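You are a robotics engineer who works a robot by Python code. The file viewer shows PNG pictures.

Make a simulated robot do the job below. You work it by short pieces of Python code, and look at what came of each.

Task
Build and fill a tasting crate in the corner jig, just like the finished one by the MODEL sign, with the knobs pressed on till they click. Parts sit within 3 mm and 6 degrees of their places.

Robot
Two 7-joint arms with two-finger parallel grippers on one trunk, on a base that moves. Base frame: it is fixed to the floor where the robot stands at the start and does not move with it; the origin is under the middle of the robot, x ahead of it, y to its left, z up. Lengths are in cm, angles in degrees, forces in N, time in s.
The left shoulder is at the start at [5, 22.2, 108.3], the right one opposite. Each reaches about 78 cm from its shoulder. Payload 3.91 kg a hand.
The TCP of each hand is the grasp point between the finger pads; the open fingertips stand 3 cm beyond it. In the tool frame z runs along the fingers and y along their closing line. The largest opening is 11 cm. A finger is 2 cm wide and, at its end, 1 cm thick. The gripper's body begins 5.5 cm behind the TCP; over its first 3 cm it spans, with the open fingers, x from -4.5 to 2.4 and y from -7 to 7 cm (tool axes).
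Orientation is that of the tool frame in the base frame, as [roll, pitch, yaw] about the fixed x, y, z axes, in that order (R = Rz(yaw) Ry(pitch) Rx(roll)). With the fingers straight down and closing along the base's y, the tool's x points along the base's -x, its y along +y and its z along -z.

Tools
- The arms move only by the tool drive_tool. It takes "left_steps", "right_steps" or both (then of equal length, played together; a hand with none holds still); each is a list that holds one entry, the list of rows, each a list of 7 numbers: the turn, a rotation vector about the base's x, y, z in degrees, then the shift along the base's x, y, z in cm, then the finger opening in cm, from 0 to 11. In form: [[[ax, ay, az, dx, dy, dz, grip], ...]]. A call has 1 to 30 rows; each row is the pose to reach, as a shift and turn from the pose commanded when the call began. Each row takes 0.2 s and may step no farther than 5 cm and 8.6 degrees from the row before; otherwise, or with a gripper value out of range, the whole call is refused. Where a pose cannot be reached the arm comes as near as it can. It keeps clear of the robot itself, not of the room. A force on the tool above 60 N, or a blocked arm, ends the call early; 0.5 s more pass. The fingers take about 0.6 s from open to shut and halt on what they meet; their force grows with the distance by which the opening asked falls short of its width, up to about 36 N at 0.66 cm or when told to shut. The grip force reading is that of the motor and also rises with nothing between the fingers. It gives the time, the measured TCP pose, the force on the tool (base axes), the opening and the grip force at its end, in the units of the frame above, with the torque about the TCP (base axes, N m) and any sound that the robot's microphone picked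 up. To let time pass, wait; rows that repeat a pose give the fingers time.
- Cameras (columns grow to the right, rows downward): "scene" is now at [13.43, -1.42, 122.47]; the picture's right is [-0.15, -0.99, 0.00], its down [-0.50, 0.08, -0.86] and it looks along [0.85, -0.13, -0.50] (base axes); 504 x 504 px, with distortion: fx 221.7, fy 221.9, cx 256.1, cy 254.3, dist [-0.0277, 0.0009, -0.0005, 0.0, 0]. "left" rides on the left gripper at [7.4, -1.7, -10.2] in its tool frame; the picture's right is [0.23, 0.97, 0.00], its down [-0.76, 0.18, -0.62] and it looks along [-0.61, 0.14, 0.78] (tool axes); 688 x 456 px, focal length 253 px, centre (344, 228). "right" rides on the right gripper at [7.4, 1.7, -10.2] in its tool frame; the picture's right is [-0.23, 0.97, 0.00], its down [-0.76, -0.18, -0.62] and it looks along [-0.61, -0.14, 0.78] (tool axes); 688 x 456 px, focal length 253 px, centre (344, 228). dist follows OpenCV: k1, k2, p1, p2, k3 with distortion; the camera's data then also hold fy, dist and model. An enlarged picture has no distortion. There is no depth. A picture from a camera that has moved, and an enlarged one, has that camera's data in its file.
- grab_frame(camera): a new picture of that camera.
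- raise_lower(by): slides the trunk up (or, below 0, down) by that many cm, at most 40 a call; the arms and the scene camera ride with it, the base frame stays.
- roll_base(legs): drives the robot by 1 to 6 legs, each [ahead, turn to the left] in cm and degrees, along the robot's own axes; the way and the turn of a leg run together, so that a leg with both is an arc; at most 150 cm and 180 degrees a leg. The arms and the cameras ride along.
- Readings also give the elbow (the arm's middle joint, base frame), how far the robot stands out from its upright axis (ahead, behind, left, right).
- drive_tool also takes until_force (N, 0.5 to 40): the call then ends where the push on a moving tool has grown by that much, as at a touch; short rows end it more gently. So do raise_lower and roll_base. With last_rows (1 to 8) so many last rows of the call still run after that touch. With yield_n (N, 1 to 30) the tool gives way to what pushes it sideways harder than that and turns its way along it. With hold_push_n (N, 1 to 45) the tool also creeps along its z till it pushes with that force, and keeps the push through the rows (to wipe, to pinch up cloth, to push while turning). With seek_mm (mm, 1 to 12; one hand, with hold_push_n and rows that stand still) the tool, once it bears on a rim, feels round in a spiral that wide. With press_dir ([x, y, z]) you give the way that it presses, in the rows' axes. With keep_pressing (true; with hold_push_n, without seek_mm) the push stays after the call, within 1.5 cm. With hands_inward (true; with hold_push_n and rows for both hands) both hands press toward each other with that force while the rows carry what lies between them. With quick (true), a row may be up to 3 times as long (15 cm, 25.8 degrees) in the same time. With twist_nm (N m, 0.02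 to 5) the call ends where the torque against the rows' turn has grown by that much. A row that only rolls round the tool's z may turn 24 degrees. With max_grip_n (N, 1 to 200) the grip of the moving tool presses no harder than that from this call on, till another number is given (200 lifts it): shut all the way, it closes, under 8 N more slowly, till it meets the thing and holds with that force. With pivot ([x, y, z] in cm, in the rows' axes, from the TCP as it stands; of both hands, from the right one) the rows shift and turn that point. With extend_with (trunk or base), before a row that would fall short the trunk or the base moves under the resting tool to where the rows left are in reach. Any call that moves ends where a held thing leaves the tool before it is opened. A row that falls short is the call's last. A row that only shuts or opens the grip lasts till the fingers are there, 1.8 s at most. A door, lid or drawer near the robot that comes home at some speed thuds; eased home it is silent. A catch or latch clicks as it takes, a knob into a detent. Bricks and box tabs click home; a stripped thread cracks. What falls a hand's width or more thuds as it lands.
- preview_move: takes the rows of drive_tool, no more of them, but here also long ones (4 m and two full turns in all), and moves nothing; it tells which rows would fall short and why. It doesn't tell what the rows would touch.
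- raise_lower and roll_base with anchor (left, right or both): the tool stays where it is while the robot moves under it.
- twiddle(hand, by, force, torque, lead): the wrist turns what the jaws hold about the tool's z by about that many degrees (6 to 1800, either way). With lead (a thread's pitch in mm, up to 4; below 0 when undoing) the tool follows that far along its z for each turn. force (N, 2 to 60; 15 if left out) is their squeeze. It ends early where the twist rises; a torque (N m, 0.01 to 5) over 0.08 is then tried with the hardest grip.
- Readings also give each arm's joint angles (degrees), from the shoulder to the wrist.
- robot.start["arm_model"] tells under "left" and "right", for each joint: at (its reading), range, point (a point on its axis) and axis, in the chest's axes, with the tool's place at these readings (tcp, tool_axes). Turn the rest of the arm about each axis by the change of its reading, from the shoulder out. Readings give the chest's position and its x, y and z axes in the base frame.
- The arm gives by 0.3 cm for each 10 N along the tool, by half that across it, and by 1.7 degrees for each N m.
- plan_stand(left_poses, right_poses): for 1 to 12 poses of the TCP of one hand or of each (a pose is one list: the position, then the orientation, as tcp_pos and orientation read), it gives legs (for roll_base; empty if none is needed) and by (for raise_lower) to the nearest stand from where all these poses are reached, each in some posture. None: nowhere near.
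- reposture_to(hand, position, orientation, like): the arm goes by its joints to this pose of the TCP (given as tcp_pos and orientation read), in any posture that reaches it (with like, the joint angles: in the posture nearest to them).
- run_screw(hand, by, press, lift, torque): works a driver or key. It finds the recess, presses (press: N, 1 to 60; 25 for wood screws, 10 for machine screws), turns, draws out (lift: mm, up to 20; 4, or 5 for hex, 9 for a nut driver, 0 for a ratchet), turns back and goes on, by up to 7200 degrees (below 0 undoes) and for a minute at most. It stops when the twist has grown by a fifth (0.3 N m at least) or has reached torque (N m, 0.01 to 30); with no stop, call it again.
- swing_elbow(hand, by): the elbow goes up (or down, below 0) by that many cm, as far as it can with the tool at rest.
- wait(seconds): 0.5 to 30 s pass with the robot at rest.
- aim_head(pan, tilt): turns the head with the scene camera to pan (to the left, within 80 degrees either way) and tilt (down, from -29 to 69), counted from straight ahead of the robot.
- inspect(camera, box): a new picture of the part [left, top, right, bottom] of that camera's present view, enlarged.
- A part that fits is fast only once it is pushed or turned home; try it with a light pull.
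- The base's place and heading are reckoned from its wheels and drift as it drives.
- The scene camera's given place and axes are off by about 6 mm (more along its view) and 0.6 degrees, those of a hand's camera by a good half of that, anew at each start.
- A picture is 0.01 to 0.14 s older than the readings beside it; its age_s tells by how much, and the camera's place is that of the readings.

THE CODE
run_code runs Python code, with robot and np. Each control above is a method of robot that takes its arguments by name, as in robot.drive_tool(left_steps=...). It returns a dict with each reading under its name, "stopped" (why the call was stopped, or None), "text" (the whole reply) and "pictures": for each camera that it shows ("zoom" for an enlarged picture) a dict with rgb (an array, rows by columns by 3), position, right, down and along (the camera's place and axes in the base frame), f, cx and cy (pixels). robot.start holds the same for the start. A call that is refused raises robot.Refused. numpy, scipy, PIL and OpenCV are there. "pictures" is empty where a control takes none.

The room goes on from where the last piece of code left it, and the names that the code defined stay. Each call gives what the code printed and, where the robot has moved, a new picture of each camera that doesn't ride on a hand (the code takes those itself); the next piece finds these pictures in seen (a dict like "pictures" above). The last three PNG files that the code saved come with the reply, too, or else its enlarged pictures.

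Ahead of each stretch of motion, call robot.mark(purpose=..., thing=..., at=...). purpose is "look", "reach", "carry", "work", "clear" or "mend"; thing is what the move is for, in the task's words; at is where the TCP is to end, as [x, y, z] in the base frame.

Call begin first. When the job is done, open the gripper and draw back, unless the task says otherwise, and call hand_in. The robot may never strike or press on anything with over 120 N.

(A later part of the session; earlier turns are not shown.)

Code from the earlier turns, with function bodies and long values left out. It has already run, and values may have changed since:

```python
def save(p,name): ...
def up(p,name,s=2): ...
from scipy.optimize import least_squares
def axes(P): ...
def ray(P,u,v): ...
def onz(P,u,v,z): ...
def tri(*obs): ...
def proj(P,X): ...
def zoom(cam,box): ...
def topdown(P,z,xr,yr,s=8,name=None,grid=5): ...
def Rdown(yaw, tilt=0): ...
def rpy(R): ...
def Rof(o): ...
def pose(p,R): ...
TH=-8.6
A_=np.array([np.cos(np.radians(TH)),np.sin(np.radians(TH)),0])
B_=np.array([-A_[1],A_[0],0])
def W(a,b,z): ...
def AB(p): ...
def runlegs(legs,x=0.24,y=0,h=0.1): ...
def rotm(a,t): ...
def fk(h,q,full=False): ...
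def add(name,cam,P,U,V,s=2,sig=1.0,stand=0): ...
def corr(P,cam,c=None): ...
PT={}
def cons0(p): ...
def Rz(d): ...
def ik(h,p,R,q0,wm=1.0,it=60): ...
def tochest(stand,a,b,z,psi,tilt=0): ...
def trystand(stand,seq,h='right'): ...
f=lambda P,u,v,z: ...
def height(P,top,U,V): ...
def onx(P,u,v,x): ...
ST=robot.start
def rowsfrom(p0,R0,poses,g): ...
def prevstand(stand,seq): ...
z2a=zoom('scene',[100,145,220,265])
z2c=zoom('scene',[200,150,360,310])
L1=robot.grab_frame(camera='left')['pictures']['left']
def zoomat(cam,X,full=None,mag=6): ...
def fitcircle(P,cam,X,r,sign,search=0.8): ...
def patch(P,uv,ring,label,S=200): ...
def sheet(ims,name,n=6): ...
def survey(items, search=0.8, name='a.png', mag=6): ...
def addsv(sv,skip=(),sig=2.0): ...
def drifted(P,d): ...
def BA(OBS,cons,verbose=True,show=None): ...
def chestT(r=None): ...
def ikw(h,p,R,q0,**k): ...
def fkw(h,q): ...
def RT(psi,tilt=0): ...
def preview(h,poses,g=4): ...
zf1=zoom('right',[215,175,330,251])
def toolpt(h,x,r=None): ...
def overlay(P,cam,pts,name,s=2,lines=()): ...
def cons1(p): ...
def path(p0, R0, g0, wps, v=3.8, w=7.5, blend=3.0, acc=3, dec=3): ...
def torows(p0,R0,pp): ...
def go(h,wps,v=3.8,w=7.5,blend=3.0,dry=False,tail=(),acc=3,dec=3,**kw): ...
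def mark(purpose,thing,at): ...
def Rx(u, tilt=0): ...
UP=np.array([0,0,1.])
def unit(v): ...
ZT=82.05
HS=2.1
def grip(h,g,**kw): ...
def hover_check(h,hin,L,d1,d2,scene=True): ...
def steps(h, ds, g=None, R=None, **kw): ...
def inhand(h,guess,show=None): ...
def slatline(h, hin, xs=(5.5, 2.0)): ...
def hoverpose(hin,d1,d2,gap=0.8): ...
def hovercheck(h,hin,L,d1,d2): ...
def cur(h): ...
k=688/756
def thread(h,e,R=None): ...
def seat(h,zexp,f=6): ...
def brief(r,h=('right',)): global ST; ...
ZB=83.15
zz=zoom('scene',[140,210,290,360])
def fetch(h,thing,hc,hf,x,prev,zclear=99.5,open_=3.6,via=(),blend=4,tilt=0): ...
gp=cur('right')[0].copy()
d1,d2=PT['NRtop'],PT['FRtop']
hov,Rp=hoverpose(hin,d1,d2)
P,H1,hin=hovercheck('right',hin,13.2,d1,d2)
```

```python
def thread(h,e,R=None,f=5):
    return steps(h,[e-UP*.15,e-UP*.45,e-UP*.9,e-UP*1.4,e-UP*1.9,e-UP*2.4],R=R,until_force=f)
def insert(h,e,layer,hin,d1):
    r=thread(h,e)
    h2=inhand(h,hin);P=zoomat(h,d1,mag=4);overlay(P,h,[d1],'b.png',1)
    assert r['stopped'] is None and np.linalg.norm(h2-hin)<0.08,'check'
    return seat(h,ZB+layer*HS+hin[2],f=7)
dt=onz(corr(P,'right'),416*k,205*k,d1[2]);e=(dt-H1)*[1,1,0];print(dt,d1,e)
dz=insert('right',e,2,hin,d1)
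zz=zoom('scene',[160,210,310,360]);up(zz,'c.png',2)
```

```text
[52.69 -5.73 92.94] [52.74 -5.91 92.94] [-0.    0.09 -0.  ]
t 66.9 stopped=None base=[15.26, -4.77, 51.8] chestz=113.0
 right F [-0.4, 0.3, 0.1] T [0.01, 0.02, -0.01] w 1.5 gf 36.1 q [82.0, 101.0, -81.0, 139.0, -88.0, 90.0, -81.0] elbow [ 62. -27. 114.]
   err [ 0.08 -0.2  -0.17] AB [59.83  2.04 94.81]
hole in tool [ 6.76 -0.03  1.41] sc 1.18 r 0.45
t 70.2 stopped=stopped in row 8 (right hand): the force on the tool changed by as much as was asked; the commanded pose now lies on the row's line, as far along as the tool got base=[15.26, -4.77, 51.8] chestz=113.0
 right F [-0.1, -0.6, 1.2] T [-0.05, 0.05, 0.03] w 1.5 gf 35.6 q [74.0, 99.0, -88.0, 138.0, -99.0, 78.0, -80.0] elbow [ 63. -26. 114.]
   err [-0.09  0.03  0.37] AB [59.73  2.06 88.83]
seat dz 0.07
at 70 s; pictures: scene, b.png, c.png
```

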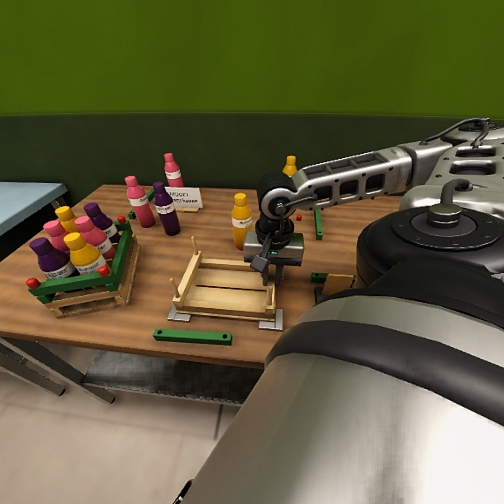

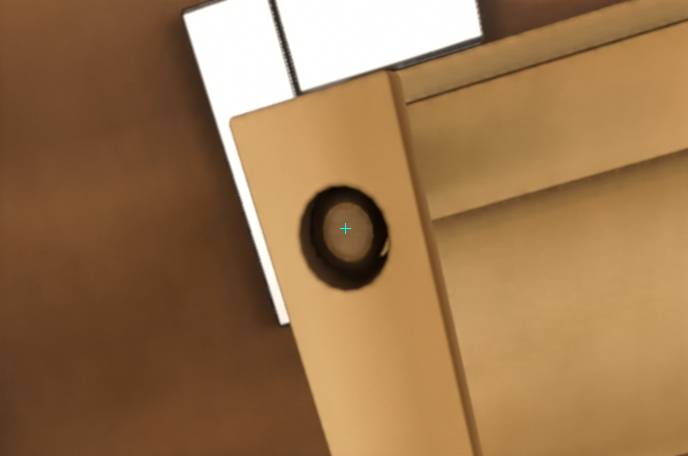

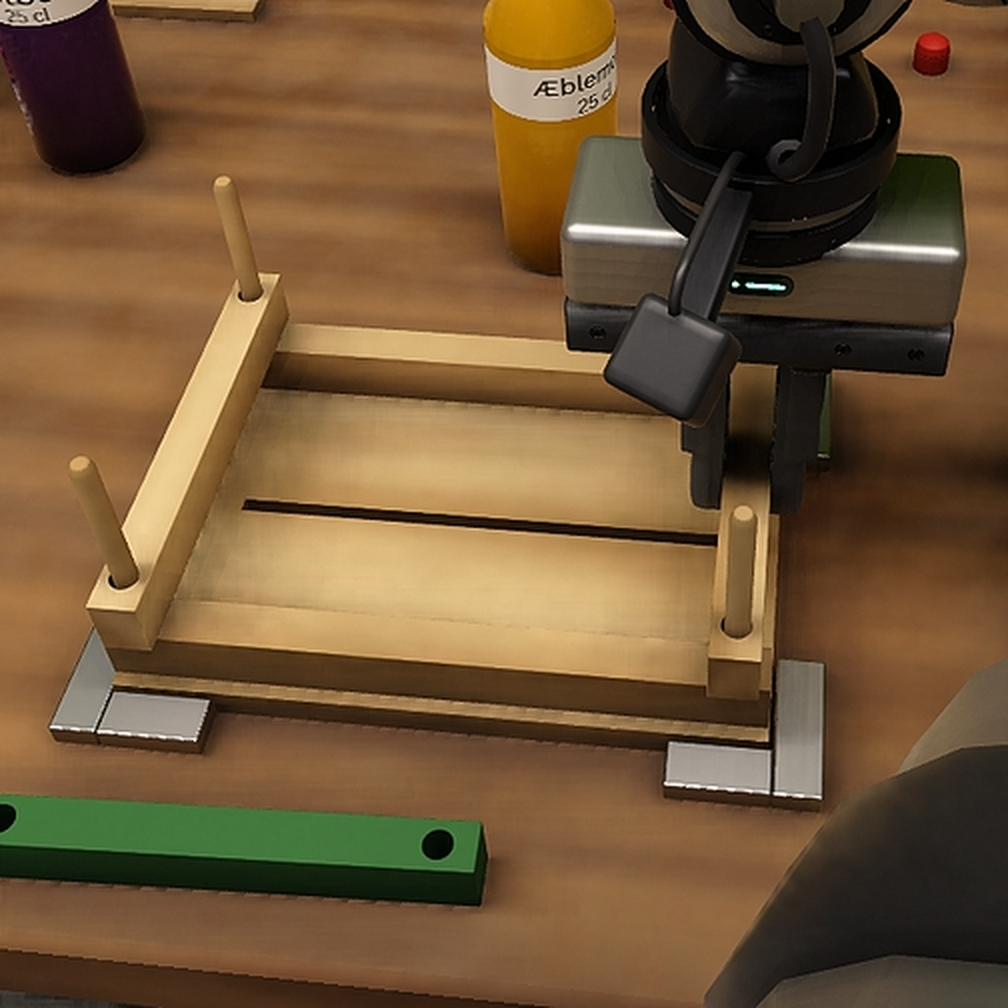

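```python
hin=fetch('right','long green slat',PT['gLAn'],PT['gLAf'],7.4,'second short wooden slat')
assert abs(hin[1])<0.5
grip('right',0)
gp=cur('right')[0].copy();hin=inhand('right',[7.4,0,gp[2]-(ZT+HS)]);slatline('right',hin)
d1,d2=PT['FLtop'],PT['FRtop'];hov,Rp=hoverpose(hin,d1,d2)
mark('carry','long green slat',[hov[0],hov[1],gp[2]+1.1+2*HS])
go('right',[(gp*[1,1,0]+UP*103,None,None),(hov*[1,1,0]+UP*104,Rp,None),(hov,None,None)],blend=4)
P,H1,hin=hovercheck('right',hin,19.2,d1,d2)
```

```text
grasp [ 89.88 -12.11  85.55]
t 70.8 stopped=None base=[15.26, -4.77, 51.8] chestz=113.0
 right F [-0.4, -0.3, -0.1] T [0.03, 0.0, -0.01] w 3.6 gf 0.1 q [74.0, 99.0, -88.0, 138.0, -99.0, 78.0, -80.0] elbow [ 63. -26. 114.]
t 74.6 stopped=None base=[15.26, -4.77, 51.8] chestz=112.8
 right F [-0.4, 0.2, -0.6] T [-0.04, 0.03, 0.01] w 3.6 gf 0.0 q [65.0, 92.0, -85.0, 60.0, -79.0, 74.0, -150.0] elbow [ 64. -23. 112.]
   err [-0.04  0.04  0.07] [-0.11  0.06  0.26] AB [ 89.84 -12.07  85.62]
hole in tool [7.36 0.1  1.47] sc 1.16 r 0.46
t 75.2 stopped=None base=[15.26, -4.77, 51.8] chestz=112.8
 right F [-0.1, 0.4, -0.1] T [-0.01, -0.01, 0.02] w 1.47 gf 36.5 q [65.0, 92.0, -85.0, 60.0, -79.0, 74.0, -150.0] elbow [ 64. -23. 112.]
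hole in tool [ 7.36 -0.01  1.47] sc 1.16 r 0.46
edges [[6.36, 5.36, 4.36, 3.36, 2.36], [-0.8, -0.79, -0.81, -0.81, -0.8], [0.78, 0.78, 0.78, 0.78, 0.77]] slope deg [0.11 0.11]
t 79.7 stopped=None base=[15.26, -4.77, 51.8] chestz=112.8
 right F [-0.6, -0.3, -0.2] T [-0.01, 0.0, 0.01] w 1.47 gf 35.8 q [76.0, 75.0, -67.0, 110.0, -90.0, 100.0, 6.0] elbow [ 67. -15. 111.]
   err [ 0.12 -0.1  -0.03] [-0.01 -0.02 -0.03] AB [66.46 13.71 97.29]
hole in tool [ 7.35 -0.    1.47] sc 0.99 r 0.47
model hole-dowel [ 0.13 -0.1   2.87] [ 0.13 -0.1   2.87]
at 80 s; pictures: scene, c.png, b.png
```

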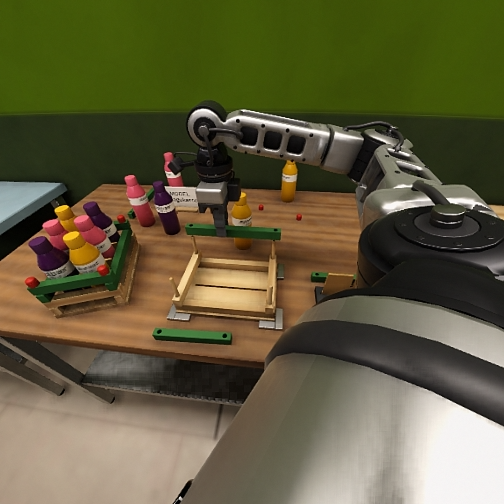

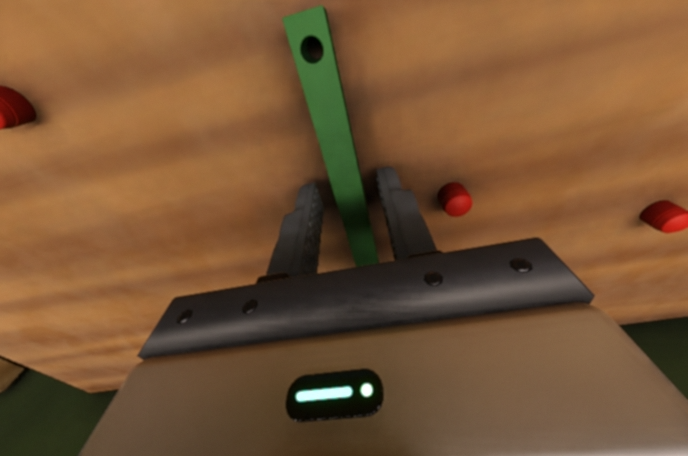

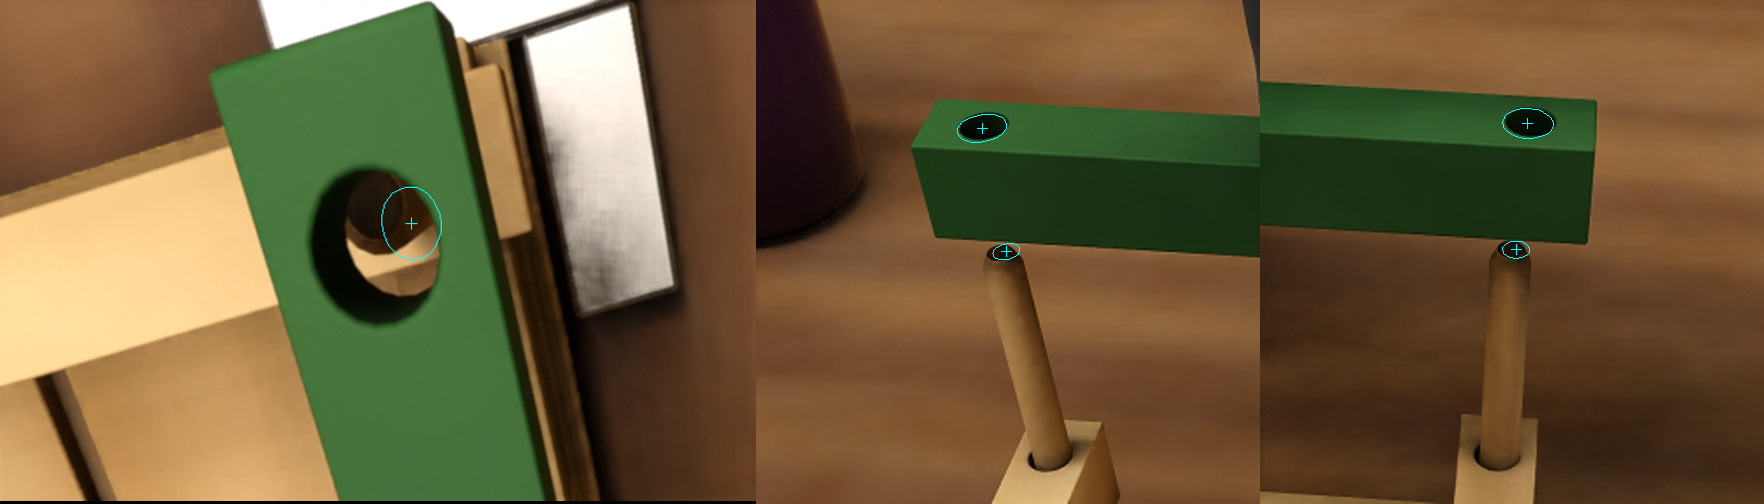

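```python
dt=onz(corr(P,'right'),376*k,206*k,d1[2]);e=(dt-H1)*[1,1,0];print(dt,d1,e)
dz=insert('right',e,3,hin,d1)
zz=zoom('scene',[160,210,310,360]);up(zz,'c.png',2)
# room behind, from the left hand camera picture taken earlier
cl=corr(L1,'left');print('counter foot',AB(onz(cl,1168/2,563/2,0)),AB(onz(cl,1376/2,780/2,0)),'top if 90',AB(onz(cl,1197/2,487/2,90)))
```

```text
[68.69 11.11 92.95] [68.78 10.98 92.95] [-0.23  0.23 -0.  ]
t 81.3 stopped=None base=[15.26, -4.77, 51.8] chestz=112.8
 right F [1.6, -0.5, 0.0] T [-0.02, -0.05, 0.0] w 1.47 gf 35.6 q [73.0, 75.0, -68.0, 111.0, -92.0, 97.0, 6.0] elbow [ 67. -15. 111.]
   err [ 0.07 -0.17 -0.07] AB [66.29 13.75 94.82]
hole in tool [ 7.35 -0.02  1.47] sc 1.10 r 0.46
t 83.8 stopped=stopped in row 5 (right hand): the force on the tool changed by as much as was asked; the commanded pose now lies on the row's line, as far along as the tool got base=[15.26, -4.77, 51.8] chestz=112.8
 right F [0.3, -0.5, 0.5] T [-0.01, 0.01, -0.02] w 1.47 gf 35.1 q [68.0, 75.0, -70.0, 111.0, -96.0, 91.0, 6.0] elbow [ 67. -15. 110.]
   err [0.06 0.09 0.58] AB [66.34 13.85 91.2 ]
seat dz 0.28
counter foot [-103.81  230.75    0.  ] [-296.68  518.27    0.  ] top if 90 [-6.6  75.78 90.  ]
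at 84 s; pictures: scene, b.png, c.png
```

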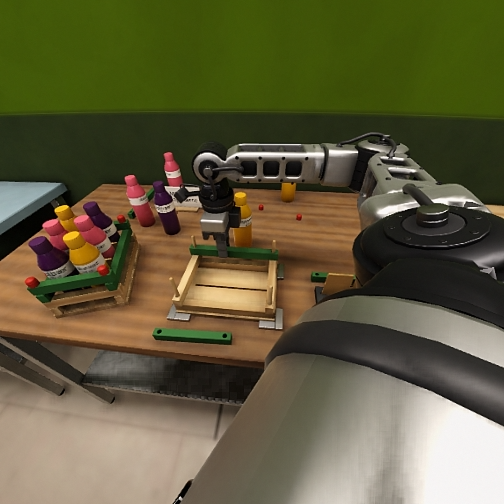

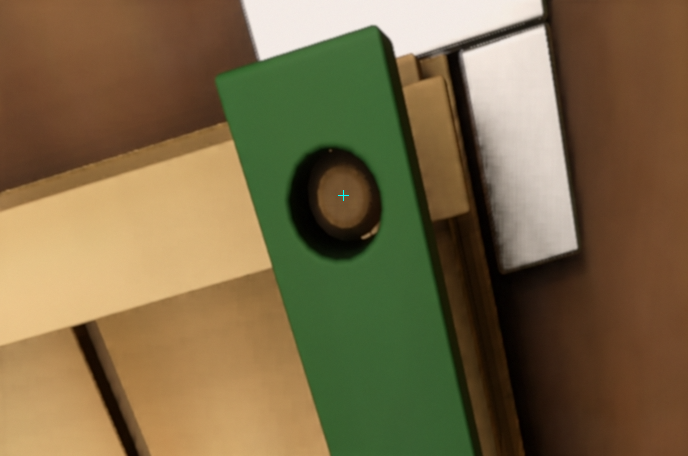

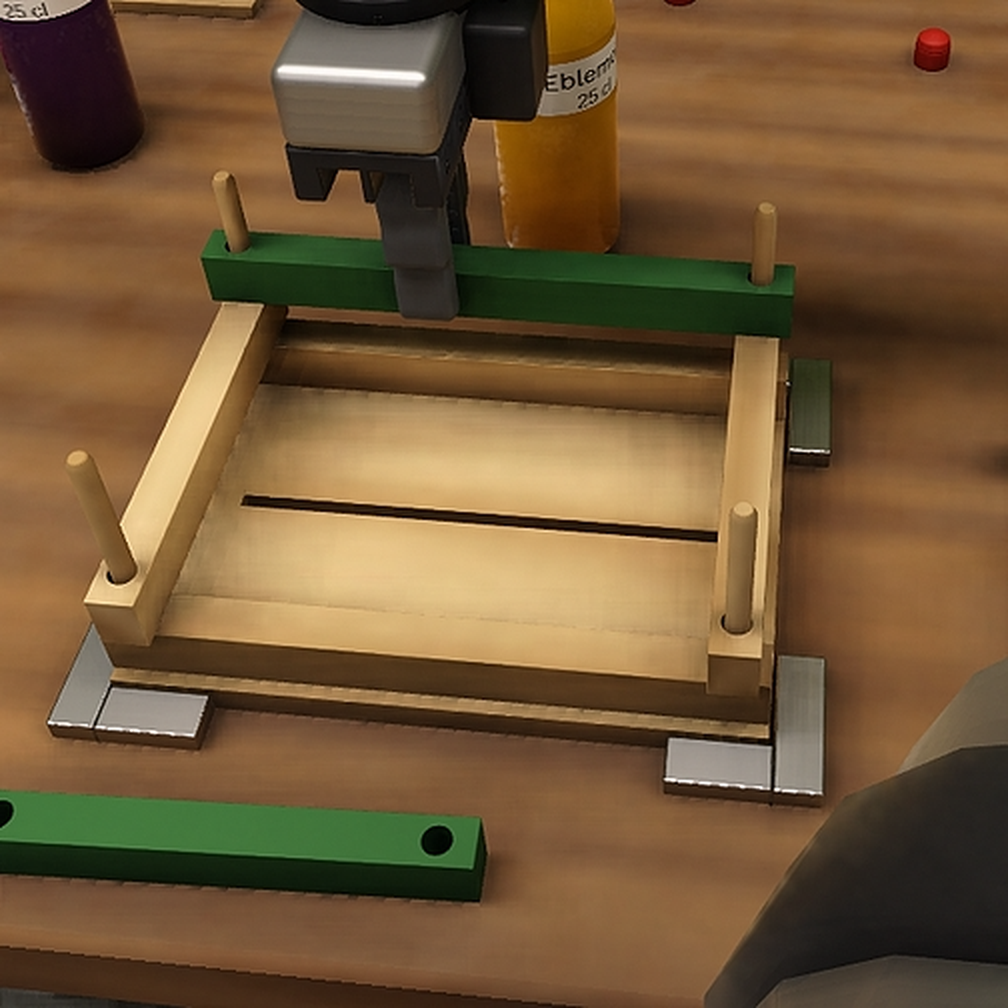

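```python
for z in (75,85,90,95):
    print(z,[AB(onz(cl,u/2,v/2,z)).round(0) for u,v in ((1197,487),(1376,455),(1376,640))], 'edge bottom z %.1f'%height(cl,onz(cl,1197/2,487/2,z),1168,563))
p,R=cur('right')
c,Rc=chestT()
park=c+Rc@np.array([38,-24,0]);park[2]=109
print('park',AB(park))
mark('clear','long green slat',park)
grip('right',3.6)
go('right',[(p*[1,1,0]+UP*102,None,None),(park,None,None)],blend=5)
svA=survey([('scene',n,PT[n]) for n in ['NRtop','NLtop','FLtop','FRtop','g1hR','g1hL']],0.3)
mark('look','aisle to the far green slat',park)
r=robot.aim_head(pan=45,tilt=35);brief(r,())
```

```text
75 [array([-23.,  95.,  75.]), array([-42.,  95.,  75.]), array([-63., 144.,  75.])] edge bottom z 81.9
85 [array([-12.,  82.,  85.]), array([-27.,  83.,  85.]), array([-44., 121.,  85.])] edge bottom z 90.4
90 [array([-7., 76., 90.]), array([-20.,  76.,  90.]), array([-34., 109.,  90.])] edge bottom z 94.7
95 [array([-1., 69., 95.]), array([-12.,  70.,  95.]), array([-25.,  98.,  95.])] edge bottom z 98.9
park [ 55.71  18.78 109.  ]
t 84.3 stopped=None base=[15.26, -4.77, 51.8] chestz=112.8
 right F [0.8, 0.1, -0.4] T [0.02, -0.01, 0.0] w 3.6 gf 0.0 q [68.0, 75.0, -70.0, 111.0, -96.0, 91.0, 6.0] elbow [ 67. -15. 110.]
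t 86.6 stopped=None base=[15.26, -4.77, 51.8] chestz=113.0
 right F [-0.2, -0.7, 0.4] T [0.04, -0.04, 0.0] w 3.6 gf 0.1 q [106.0, 56.0, -80.0, 111.0, -73.0, 109.0, 29.0] elbow [ 67.  -6. 118.]
   err [0.19 0.15 0.13] [-0.16  0.2  -0.07] AB [ 55.87  18.96 109.13]
scene NRtop at [52.65 -5.8  92.94] d [-0.09  0.12] r 0.26 sc 0.42
scene NLtop at [55.67 13.14 92.94] d [-0.09  0.09] r 0.28 sc 0.48
scene FLtop at [68.67 11.08 92.95] d [-0.12  0.1 ] r 0.27 sc 0.45
scene FRtop at [65.69 -7.89 92.95] d [-0.08  0.1 ] r 0.28 sc 0.41
scene g1hR at [47.98  3.34 84.16] d [-0.   -0.01] r 0.45 sc 1.17
scene g1hL at [49.54 16.45 84.16] d [-0.02  0.  ] r 0.44 sc 1.15
t 88.7 stopped=None base=[15.26, -4.77, 51.8] chestz=113.0
at 89 s; pictures: scene, a.png
```

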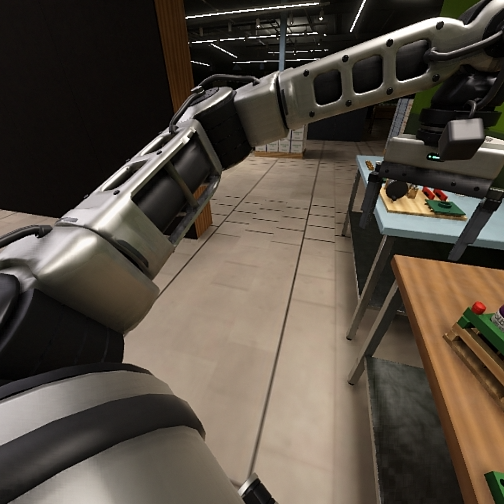

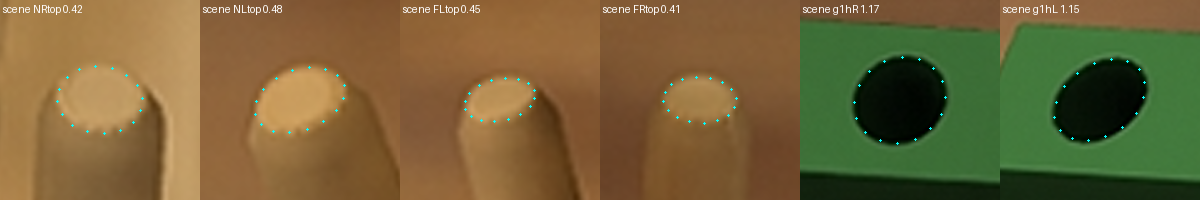

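```python
for n in ['NRtop','NLtop','FLtop','FRtop']: PT[n]=PT[n]+[-0.09,0.10,0]
c2=corr(z2a,'scene');c2c=corr(z2c,'scene')
ZC=97.8
def cap(P,u,v,z=ZC): return AB(onz(P,u/2,v/2,z))
# bottle height from near yellow: front foot point and cap top centre
foot=AB(onz(c2c,275/2,647/2,ZT));print('Y1 foot',foot)
for z in (97,97.5,98,98.5): print(z,'Y1',cap(c2c,256,311,z),'Y2',cap(c2c,571,65,z),'P2',cap(c2,503,357,z),'K1',cap(c2,270,304,z),'K2',cap(c2,583,108,z))
print('Y1 cap by two cams',AB(tri((c2c,128,155.5),(corr(zf1,'right'),813/2,214/2))[0]),'Y2 foot',AB(onz(c2c,546/2,348/2,ZT)))
print('gLBn',AB(PT['gLBn']),'gLBf',AB(PT['gLBf']))
def prevstand(h,stand,seq):
    c,Rc=chestT();ps=[]
    for n,a,b,z,psi,t in seq:
        p,R=tochest(stand,a,b,z,psi,t);ps.append((Rc@p+c,Rc@R))
    p0,R0=cur(h);r=robot.preview_move(**{h+'_steps':[rowsfrom(p0,R0,ps,4)]});print(stand,r['text'])
seqB=[('mid',75,40,108,-20,0),('gLBhi',93,52.4,104,0,0),('gLB',94.6,52.4,85.6,0,0),('up',93,52,104,0,0),('mid',70,30,104,-45,0),('NL',53.1,15,102,-90,0),('NL',53.1,15,91,-90,0),('up',53.1,15,99,-90,0),('gSA',46.7,17,99,-90,0),('gSA',46.7,17,85.6,-90,0),('up',46.7,17,100,-90,0),('LS',59.8,21,100,0,0),('LS',59.8,21,93,0,0),('up',59.8,21,104,0,0),('k4',60,63,104,0,0),('k4',60,63,85.5,0,0),('up',60,63,104,0,0),('FL',66.4,21,102,0,0),('FL',66.4,21,95,0,0),('up',70,25,105,0,0),('K2',100,42,104,-10,40),('K2',106,41,98,-10,42)]
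for st in ((16.3,42,-65,114),(16.3,45,-60,114),(16.3,48,-60,114)): prevstand('left',st,seqB)
```

```text
Y1 foot [74.54 10.75 82.05]
97 Y1 [79.27 11.51 97.  ] Y2 [109.03  -2.28  97.  ] P2 [84.65 36.6  97.  ] K1 [88.22 47.27 97.  ] K2 [109.39  43.62  97.  ]
97.5 Y1 [78.37 11.34 97.5 ] Y2 [107.61  -2.2   97.5 ] P2 [83.66 36.   97.5 ] K1 [87.17 46.48 97.5 ] K2 [107.97  42.9   97.5 ]
98 Y1 [77.46 11.18 98.  ] Y2 [106.19  -2.13  98.  ] P2 [82.66 35.4  98.  ] K1 [86.11 45.7  98.  ] K2 [106.54  42.18  98.  ]
98.5 Y1 [76.56 11.01 98.5 ] Y2 [104.78  -2.06  98.5 ] P2 [81.66 34.8  98.5 ] K1 [85.05 44.92 98.5 ] K2 [105.12  41.46  98.5 ]
Y1 cap by two cams [76.85 11.09 98.32] Y2 foot [103.17  -2.09  82.05]
gLBn [88.69 52.45 84.16] gLBf [107.89  52.38  84.16]
Traceback (most recent call last):
  File "code46", line 17, in <module>
    for st in ((16.3,42,-65,114),(16.3,45,-60,114),(16.3,48,-60,114)): prevstand('left',st,seqB)
                                                                       ~~~~~~~~~^^^^^^^^^^^^^^^^
  File "code46", line 15, in prevstand
    p0,R0=cur(h);r=robot.preview_move(**{h+'_steps':[rowsfrom(p0,R0,ps,4)]});print(stand,r['text'])
                   ~~~~~~~~~~~~~~~~~~^^^^^^^^^^^^^^^^^^^^^^^^^^^^^^^^^^^^^^^
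Refused: row 21 goes too far
at 89 s; pictures: scene
```

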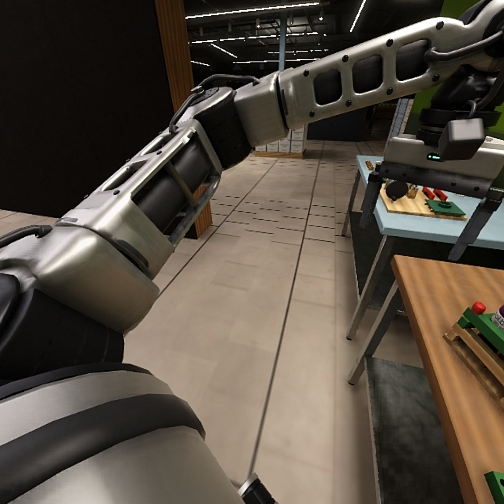

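```python
seqB1=[('mid',75,40,108,-20,0),('gLBhi',93,52.4,104,0,0),('gLB',94.6,52.4,85.6,0,0),('up',93,52,104,0,0),('mid',70,30,104,45,0),('NL',53.1,8,102,90,0),('NL',53.1,8,91,90,0),('up',53.1,8,99,90,0),('gSA',46.7,17,99,90,0),('gSA',46.7,17,85.6,90,0),('up',46.7,17,100,90,0),('LS',59.8,21,100,0,0),('LS',59.8,21,93,0,0)]
seqB2=[('up',59.8,21,104,0,0),('k4',60,63,104,0,0),('k4',60,63,85.5,0,0),('up',60,63,104,0,0),('FL',66.4,21,102,0,0),('FL',66.4,21,95,0,0),('up',70,25,105,0,0),('K2',100,42,104,0,40),('K2',105.7,41.7,98,0,42)]
for st in ((16.3,42,-65,114),(16.3,45,-60,114),(16.3,48,-60,114)):
    prevstand('left',st,seqB1);prevstand('left',st,seqB2)
print('k4',AB(onz(corr(L1,'left'),222,240.5,83.0)))
```

```text
(16.3, 42, -65, 114) left hand would fall short: row 1, 2, 3, 4, 5 (row 1: joint 1, 6 at its end (1 is at the shoulder); short by 11.2 cm and 11.0 degrees; another posture of the arm reaches the last pose; with extend_with the robot looks for a place from which the rows are in reach)
(16.3, 42, -65, 114) left hand would fall short: row 2, 3, 4, 5 (row 2: joint 2, 6 at its end (1 is at the shoulder); short by 8.4 cm and 0.0 degrees; another posture of the arm reaches the last pose; with extend_with the robot looks for a place from which the rows are in reach)
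(16.3, 45, -60, 114) every row is in reach
(16.3, 45, -60, 114) left hand would fall short: row 2, 3, 4 (row 2: joint 2, 6 at its end (1 is at the shoulder); short by 0.4 cm and 0.0 degrees; another posture of the arm reaches the last pose; with extend_with the robot looks for a place from which the rows are in reach)
(16.3, 48, -60, 114) every row is in reach
(16.3, 48, -60, 114) left hand would fall short: row 3, 4 (row 3: joint 2, 6 at its end (1 is at the shoulder); short by 12.3 cm and 0.0 degrees; another posture of the arm reaches the last pose; with extend_with the robot looks for a place from which the rows are in reach)
k4 [60.09 60.85 83.  ]
at 89 s; pictures: scene
```

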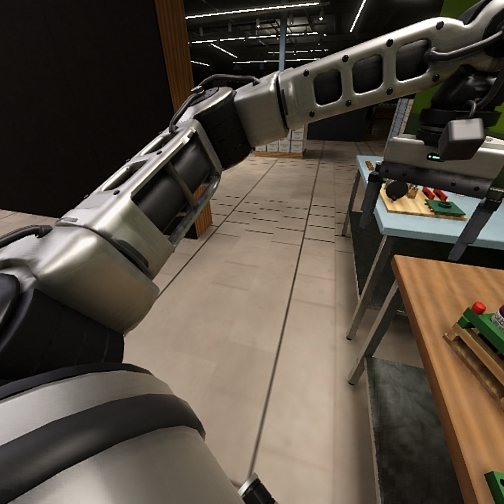

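```python
def legsto(a,b,H,reverse=False):
    x,y,h=ST['robot x, y, heading'];t=W(a,b,0);d=t[:2]-[x,y];L=np.linalg.norm(d);h1=np.degrees(np.arctan2(d[1],d[0]))
    if reverse: h1+=180;L=-L
    wrap=lambda v:(v+180)%360-180
    return [[0,float(wrap(h1-h))],[float(L),0],[0,float(wrap(H+TH-h1))]]
legs=legsto(16.8,45,-60);print(legs)
mark('reach','second long green slat',W(94.6,52.4,85.6))
r=robot.roll_base(legs=legs);brief(r,('left','right'));print(AB([*r['robot x, y, heading'][:2],0]),r['stands out'])
r=robot.aim_head(pan=45,tilt=42);brief(r,())
```

```text
[[0, 28.3943449935486], [47.44496235999098, 0], [0, -148.7943449935486]]
t 98.9 stopped=None base=[23.81, 41.71, -66.1] chestz=112.9
 left F [0.5, -0.6, -0.3] T [0.0, -0.03, 0.01] w 10.99 gf 0.0 q [110.0, 28.0, -84.0, 86.0, -73.0, 106.0, -118.0] elbow [ 63.  37. 123.]
 right F [-0.6, -0.8, -0.7] T [0.01, -0.02, -0.02] w 3.6 gf 0.1 q [106.0, 56.0, -80.0, 111.0, -73.0, 109.0, 29.0] elbow [ -9.   1. 118.]
[17.31 44.8   0.  ] [49.8, 29.3, 40.7, 52.5]
t 100.0 stopped=None base=[23.81, 41.71, -66.0] chestz=112.9
at 100 s; pictures: scene
```

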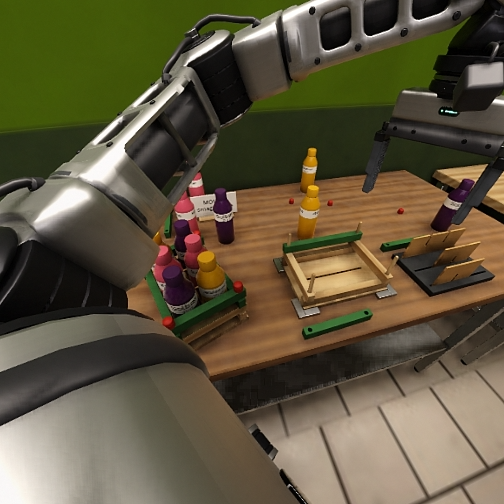

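```python
S3=seen['scene']
z3a=zoom('scene',[270,205,420,355]);z3b=zoom('scene',[140,160,260,280])
overlay(z3a,'scene',[PT[n] for n in ['NRtop','NLtop','FLtop','FRtop','g1hR','g1hL','gSBl']],'b.png');overlay(z3b,'scene',[PT['gLBn'],PT['gLBf']],'c.png')
L3=robot.grab_frame(camera='left')['pictures']['left'];overlay(L3,'left',[PT[n] for n in ['NRtop','NLtop','FLtop','FRtop','g1hR','g1hL','gSBl']],'a.png')
```

```text
at 100 s; pictures: b.png, c.png, a.png
```

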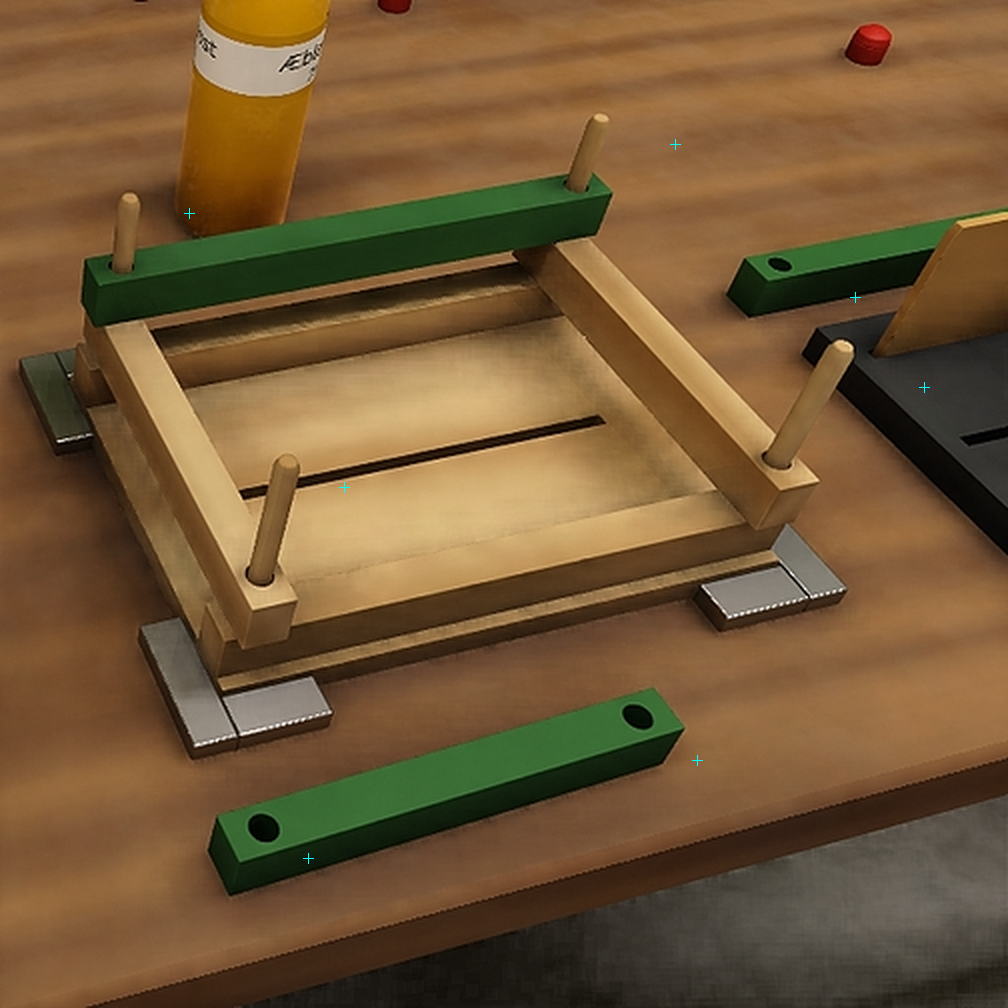

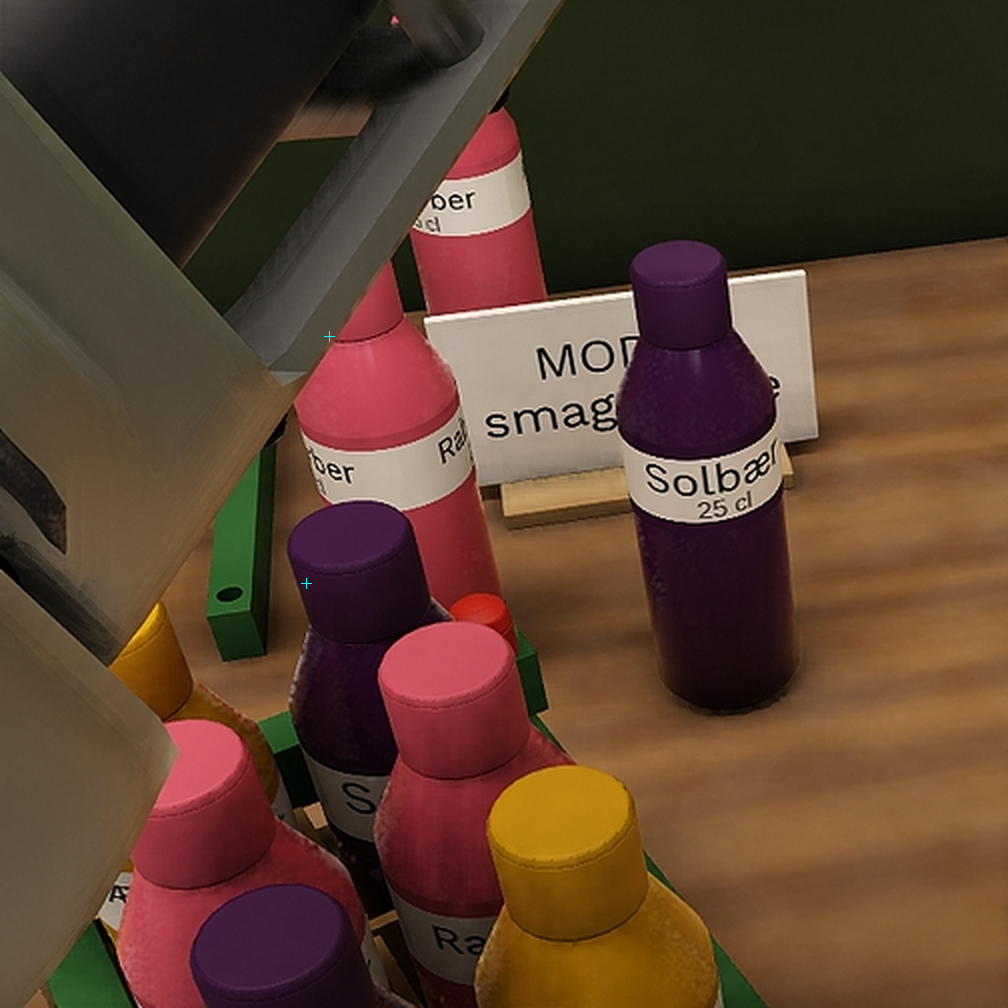

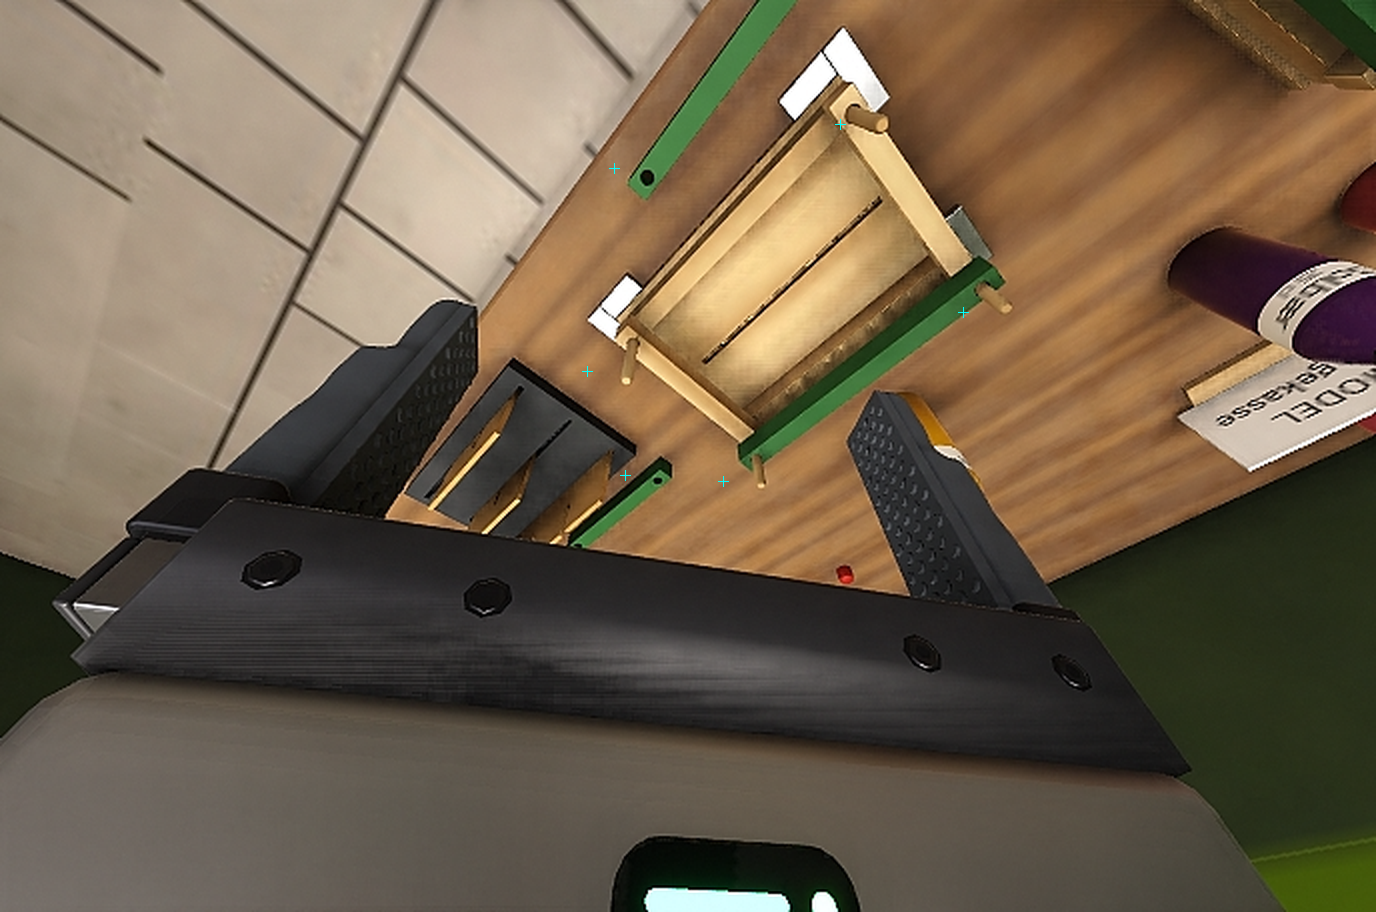

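```python
ORG=np.zeros(3)
def W(a,b,z): return ORG+a*A_+b*B_+np.array([0,0,z])
def AB(p): p=np.array(p,float)-ORG; return np.array([p@A_,p@B_,p[2]])
def redrift(meas):
    # meas: name->measured position in the present frame
    global ORG,A_,B_,TH
    X=np.array([PT[n] for n in meas]);Y=np.array(list(meas.values()))
    s=least_squares(lambda x:((X@Rz(x[0]).T+[x[1],x[2],0])-Y)[:,:2].ravel(),np.zeros(3),loss='soft_l1',f_scale=.1)
    R=Rz(s.x[0]);t=np.array([s.x[1],s.x[2],0])
    for n in PT: PT[n]=R@PT[n]+t
    ORG=R@ORG+t;A_=R@A_;B_=R@B_;TH+=s.x[0]
    print('drift',s.x,'res',dict(zip(meas,s.fun.reshape(-1,2).round(2).tolist())))
    x,y,h=ST['robot x, y, heading'];print('base AB',AB([x,y,0]),'H',h-TH)
c3=corr(z3a,'scene');c3b=corr(z3b,'scene')
m={n:onz(c3,u/2,v/2,PT[n][2]) for n,u,v in [('FLtop',128,198),('FRtop',600,118),('NLtop',287,461),('NRtop',843,346),('g1hL',264,828),('g1hR',637,717),('gSBl',780,264)]}
m['gLBn']=onz(c3b,229/2,595/2,84.16)
redrift(m)
svB=survey([('scene',n,PT[n]) for n in ['NRtop','NLtop','FLtop','FRtop','g1hR','g1hL','gSBl','gLBn']]+[('left',n,PT[n]) for n in ['NRtop','NLtop','FLtop','FRtop','g1hR','gSBl']],0.45)
zl1=zoom('left',[170,130,285,206]);zl2=zoom('left',[385,175,500,251]);pL,RL=cur('left')
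fp=[pL+RL@np.array([x,y,2.87]) for x in(-.98,.98) for y in(-5.55,5.55)]
overlay(zl1,'left',fp,'b.png');overlay(zl2,'left',fp,'c.png')
```

```text
drift [ 2.54  2.14 -1.46] res {'FLtop': [-0.02, -0.03], 'FRtop': [-0.02, 0.02], 'NLtop': [-0.02, -0.01], 'NRtop': [-0.01, 0.04], 'g1hL': [0.03, 0.01], 'g1hR': [0.02, -0.01], 'gSBl': [0.07, 0.04], 'gLBn': [-0.03, -0.06]}
base AB [17.   45.22  0.  ] H -59.94431149962702
scene NRtop at [55.   -5.   92.94] d [ 0.   -0.06] r 0.30 sc 0.75
scene NLtop at [57.12 14.15 92.94] d [-0.04  0.02] r 0.25 sc 0.36
scene FLtop at [70.27 12.6  92.95] d [ 0.   -0.05] r 0.28 sc 0.54
scene FRtop at [68.12 -6.5  92.95] d [ 0.01 -0.07] r 0.27 sc 0.44
scene g1hR at [49.89  3.98 84.16] d [-0.03 -0.02] r 0.45 sc 1.09
scene g1hL at [50.89 17.16 84.16] d [-0.03 -0.  ] r 0.45 sc 1.15
scene gSBl at [ 65.65 -17.3   84.16] d [-0.1  0. ] r 0.43 sc 0.90
scene gLBn at [95.89 41.34 84.16] d [0.03 0.01] r 0.43 sc 0.80
left NRtop at [55.03 -4.89 92.94] d [0.04 0.05] r 0.28 sc 0.58
left NLtop at [57.32 14.33 92.94] d [0.15 0.2 ] r 0.28 sc 0.64
left FLtop at [70.55 12.75 92.95] d [0.27 0.1 ] r 0.28 sc 0.49
left FRtop at [68.26 -6.47 92.95] d [ 0.16 -0.04] r 0.27 sc 0.53
left g1hR at [49.98  4.18 84.16] d [0.06 0.17] r 0.46 sc 1.22
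left gSBl at [ 65.75 -17.29  84.16] d [0.   0.02] r 0.45 sc 1.14
at 100 s; pictures: a.png, b.png, c.png
```

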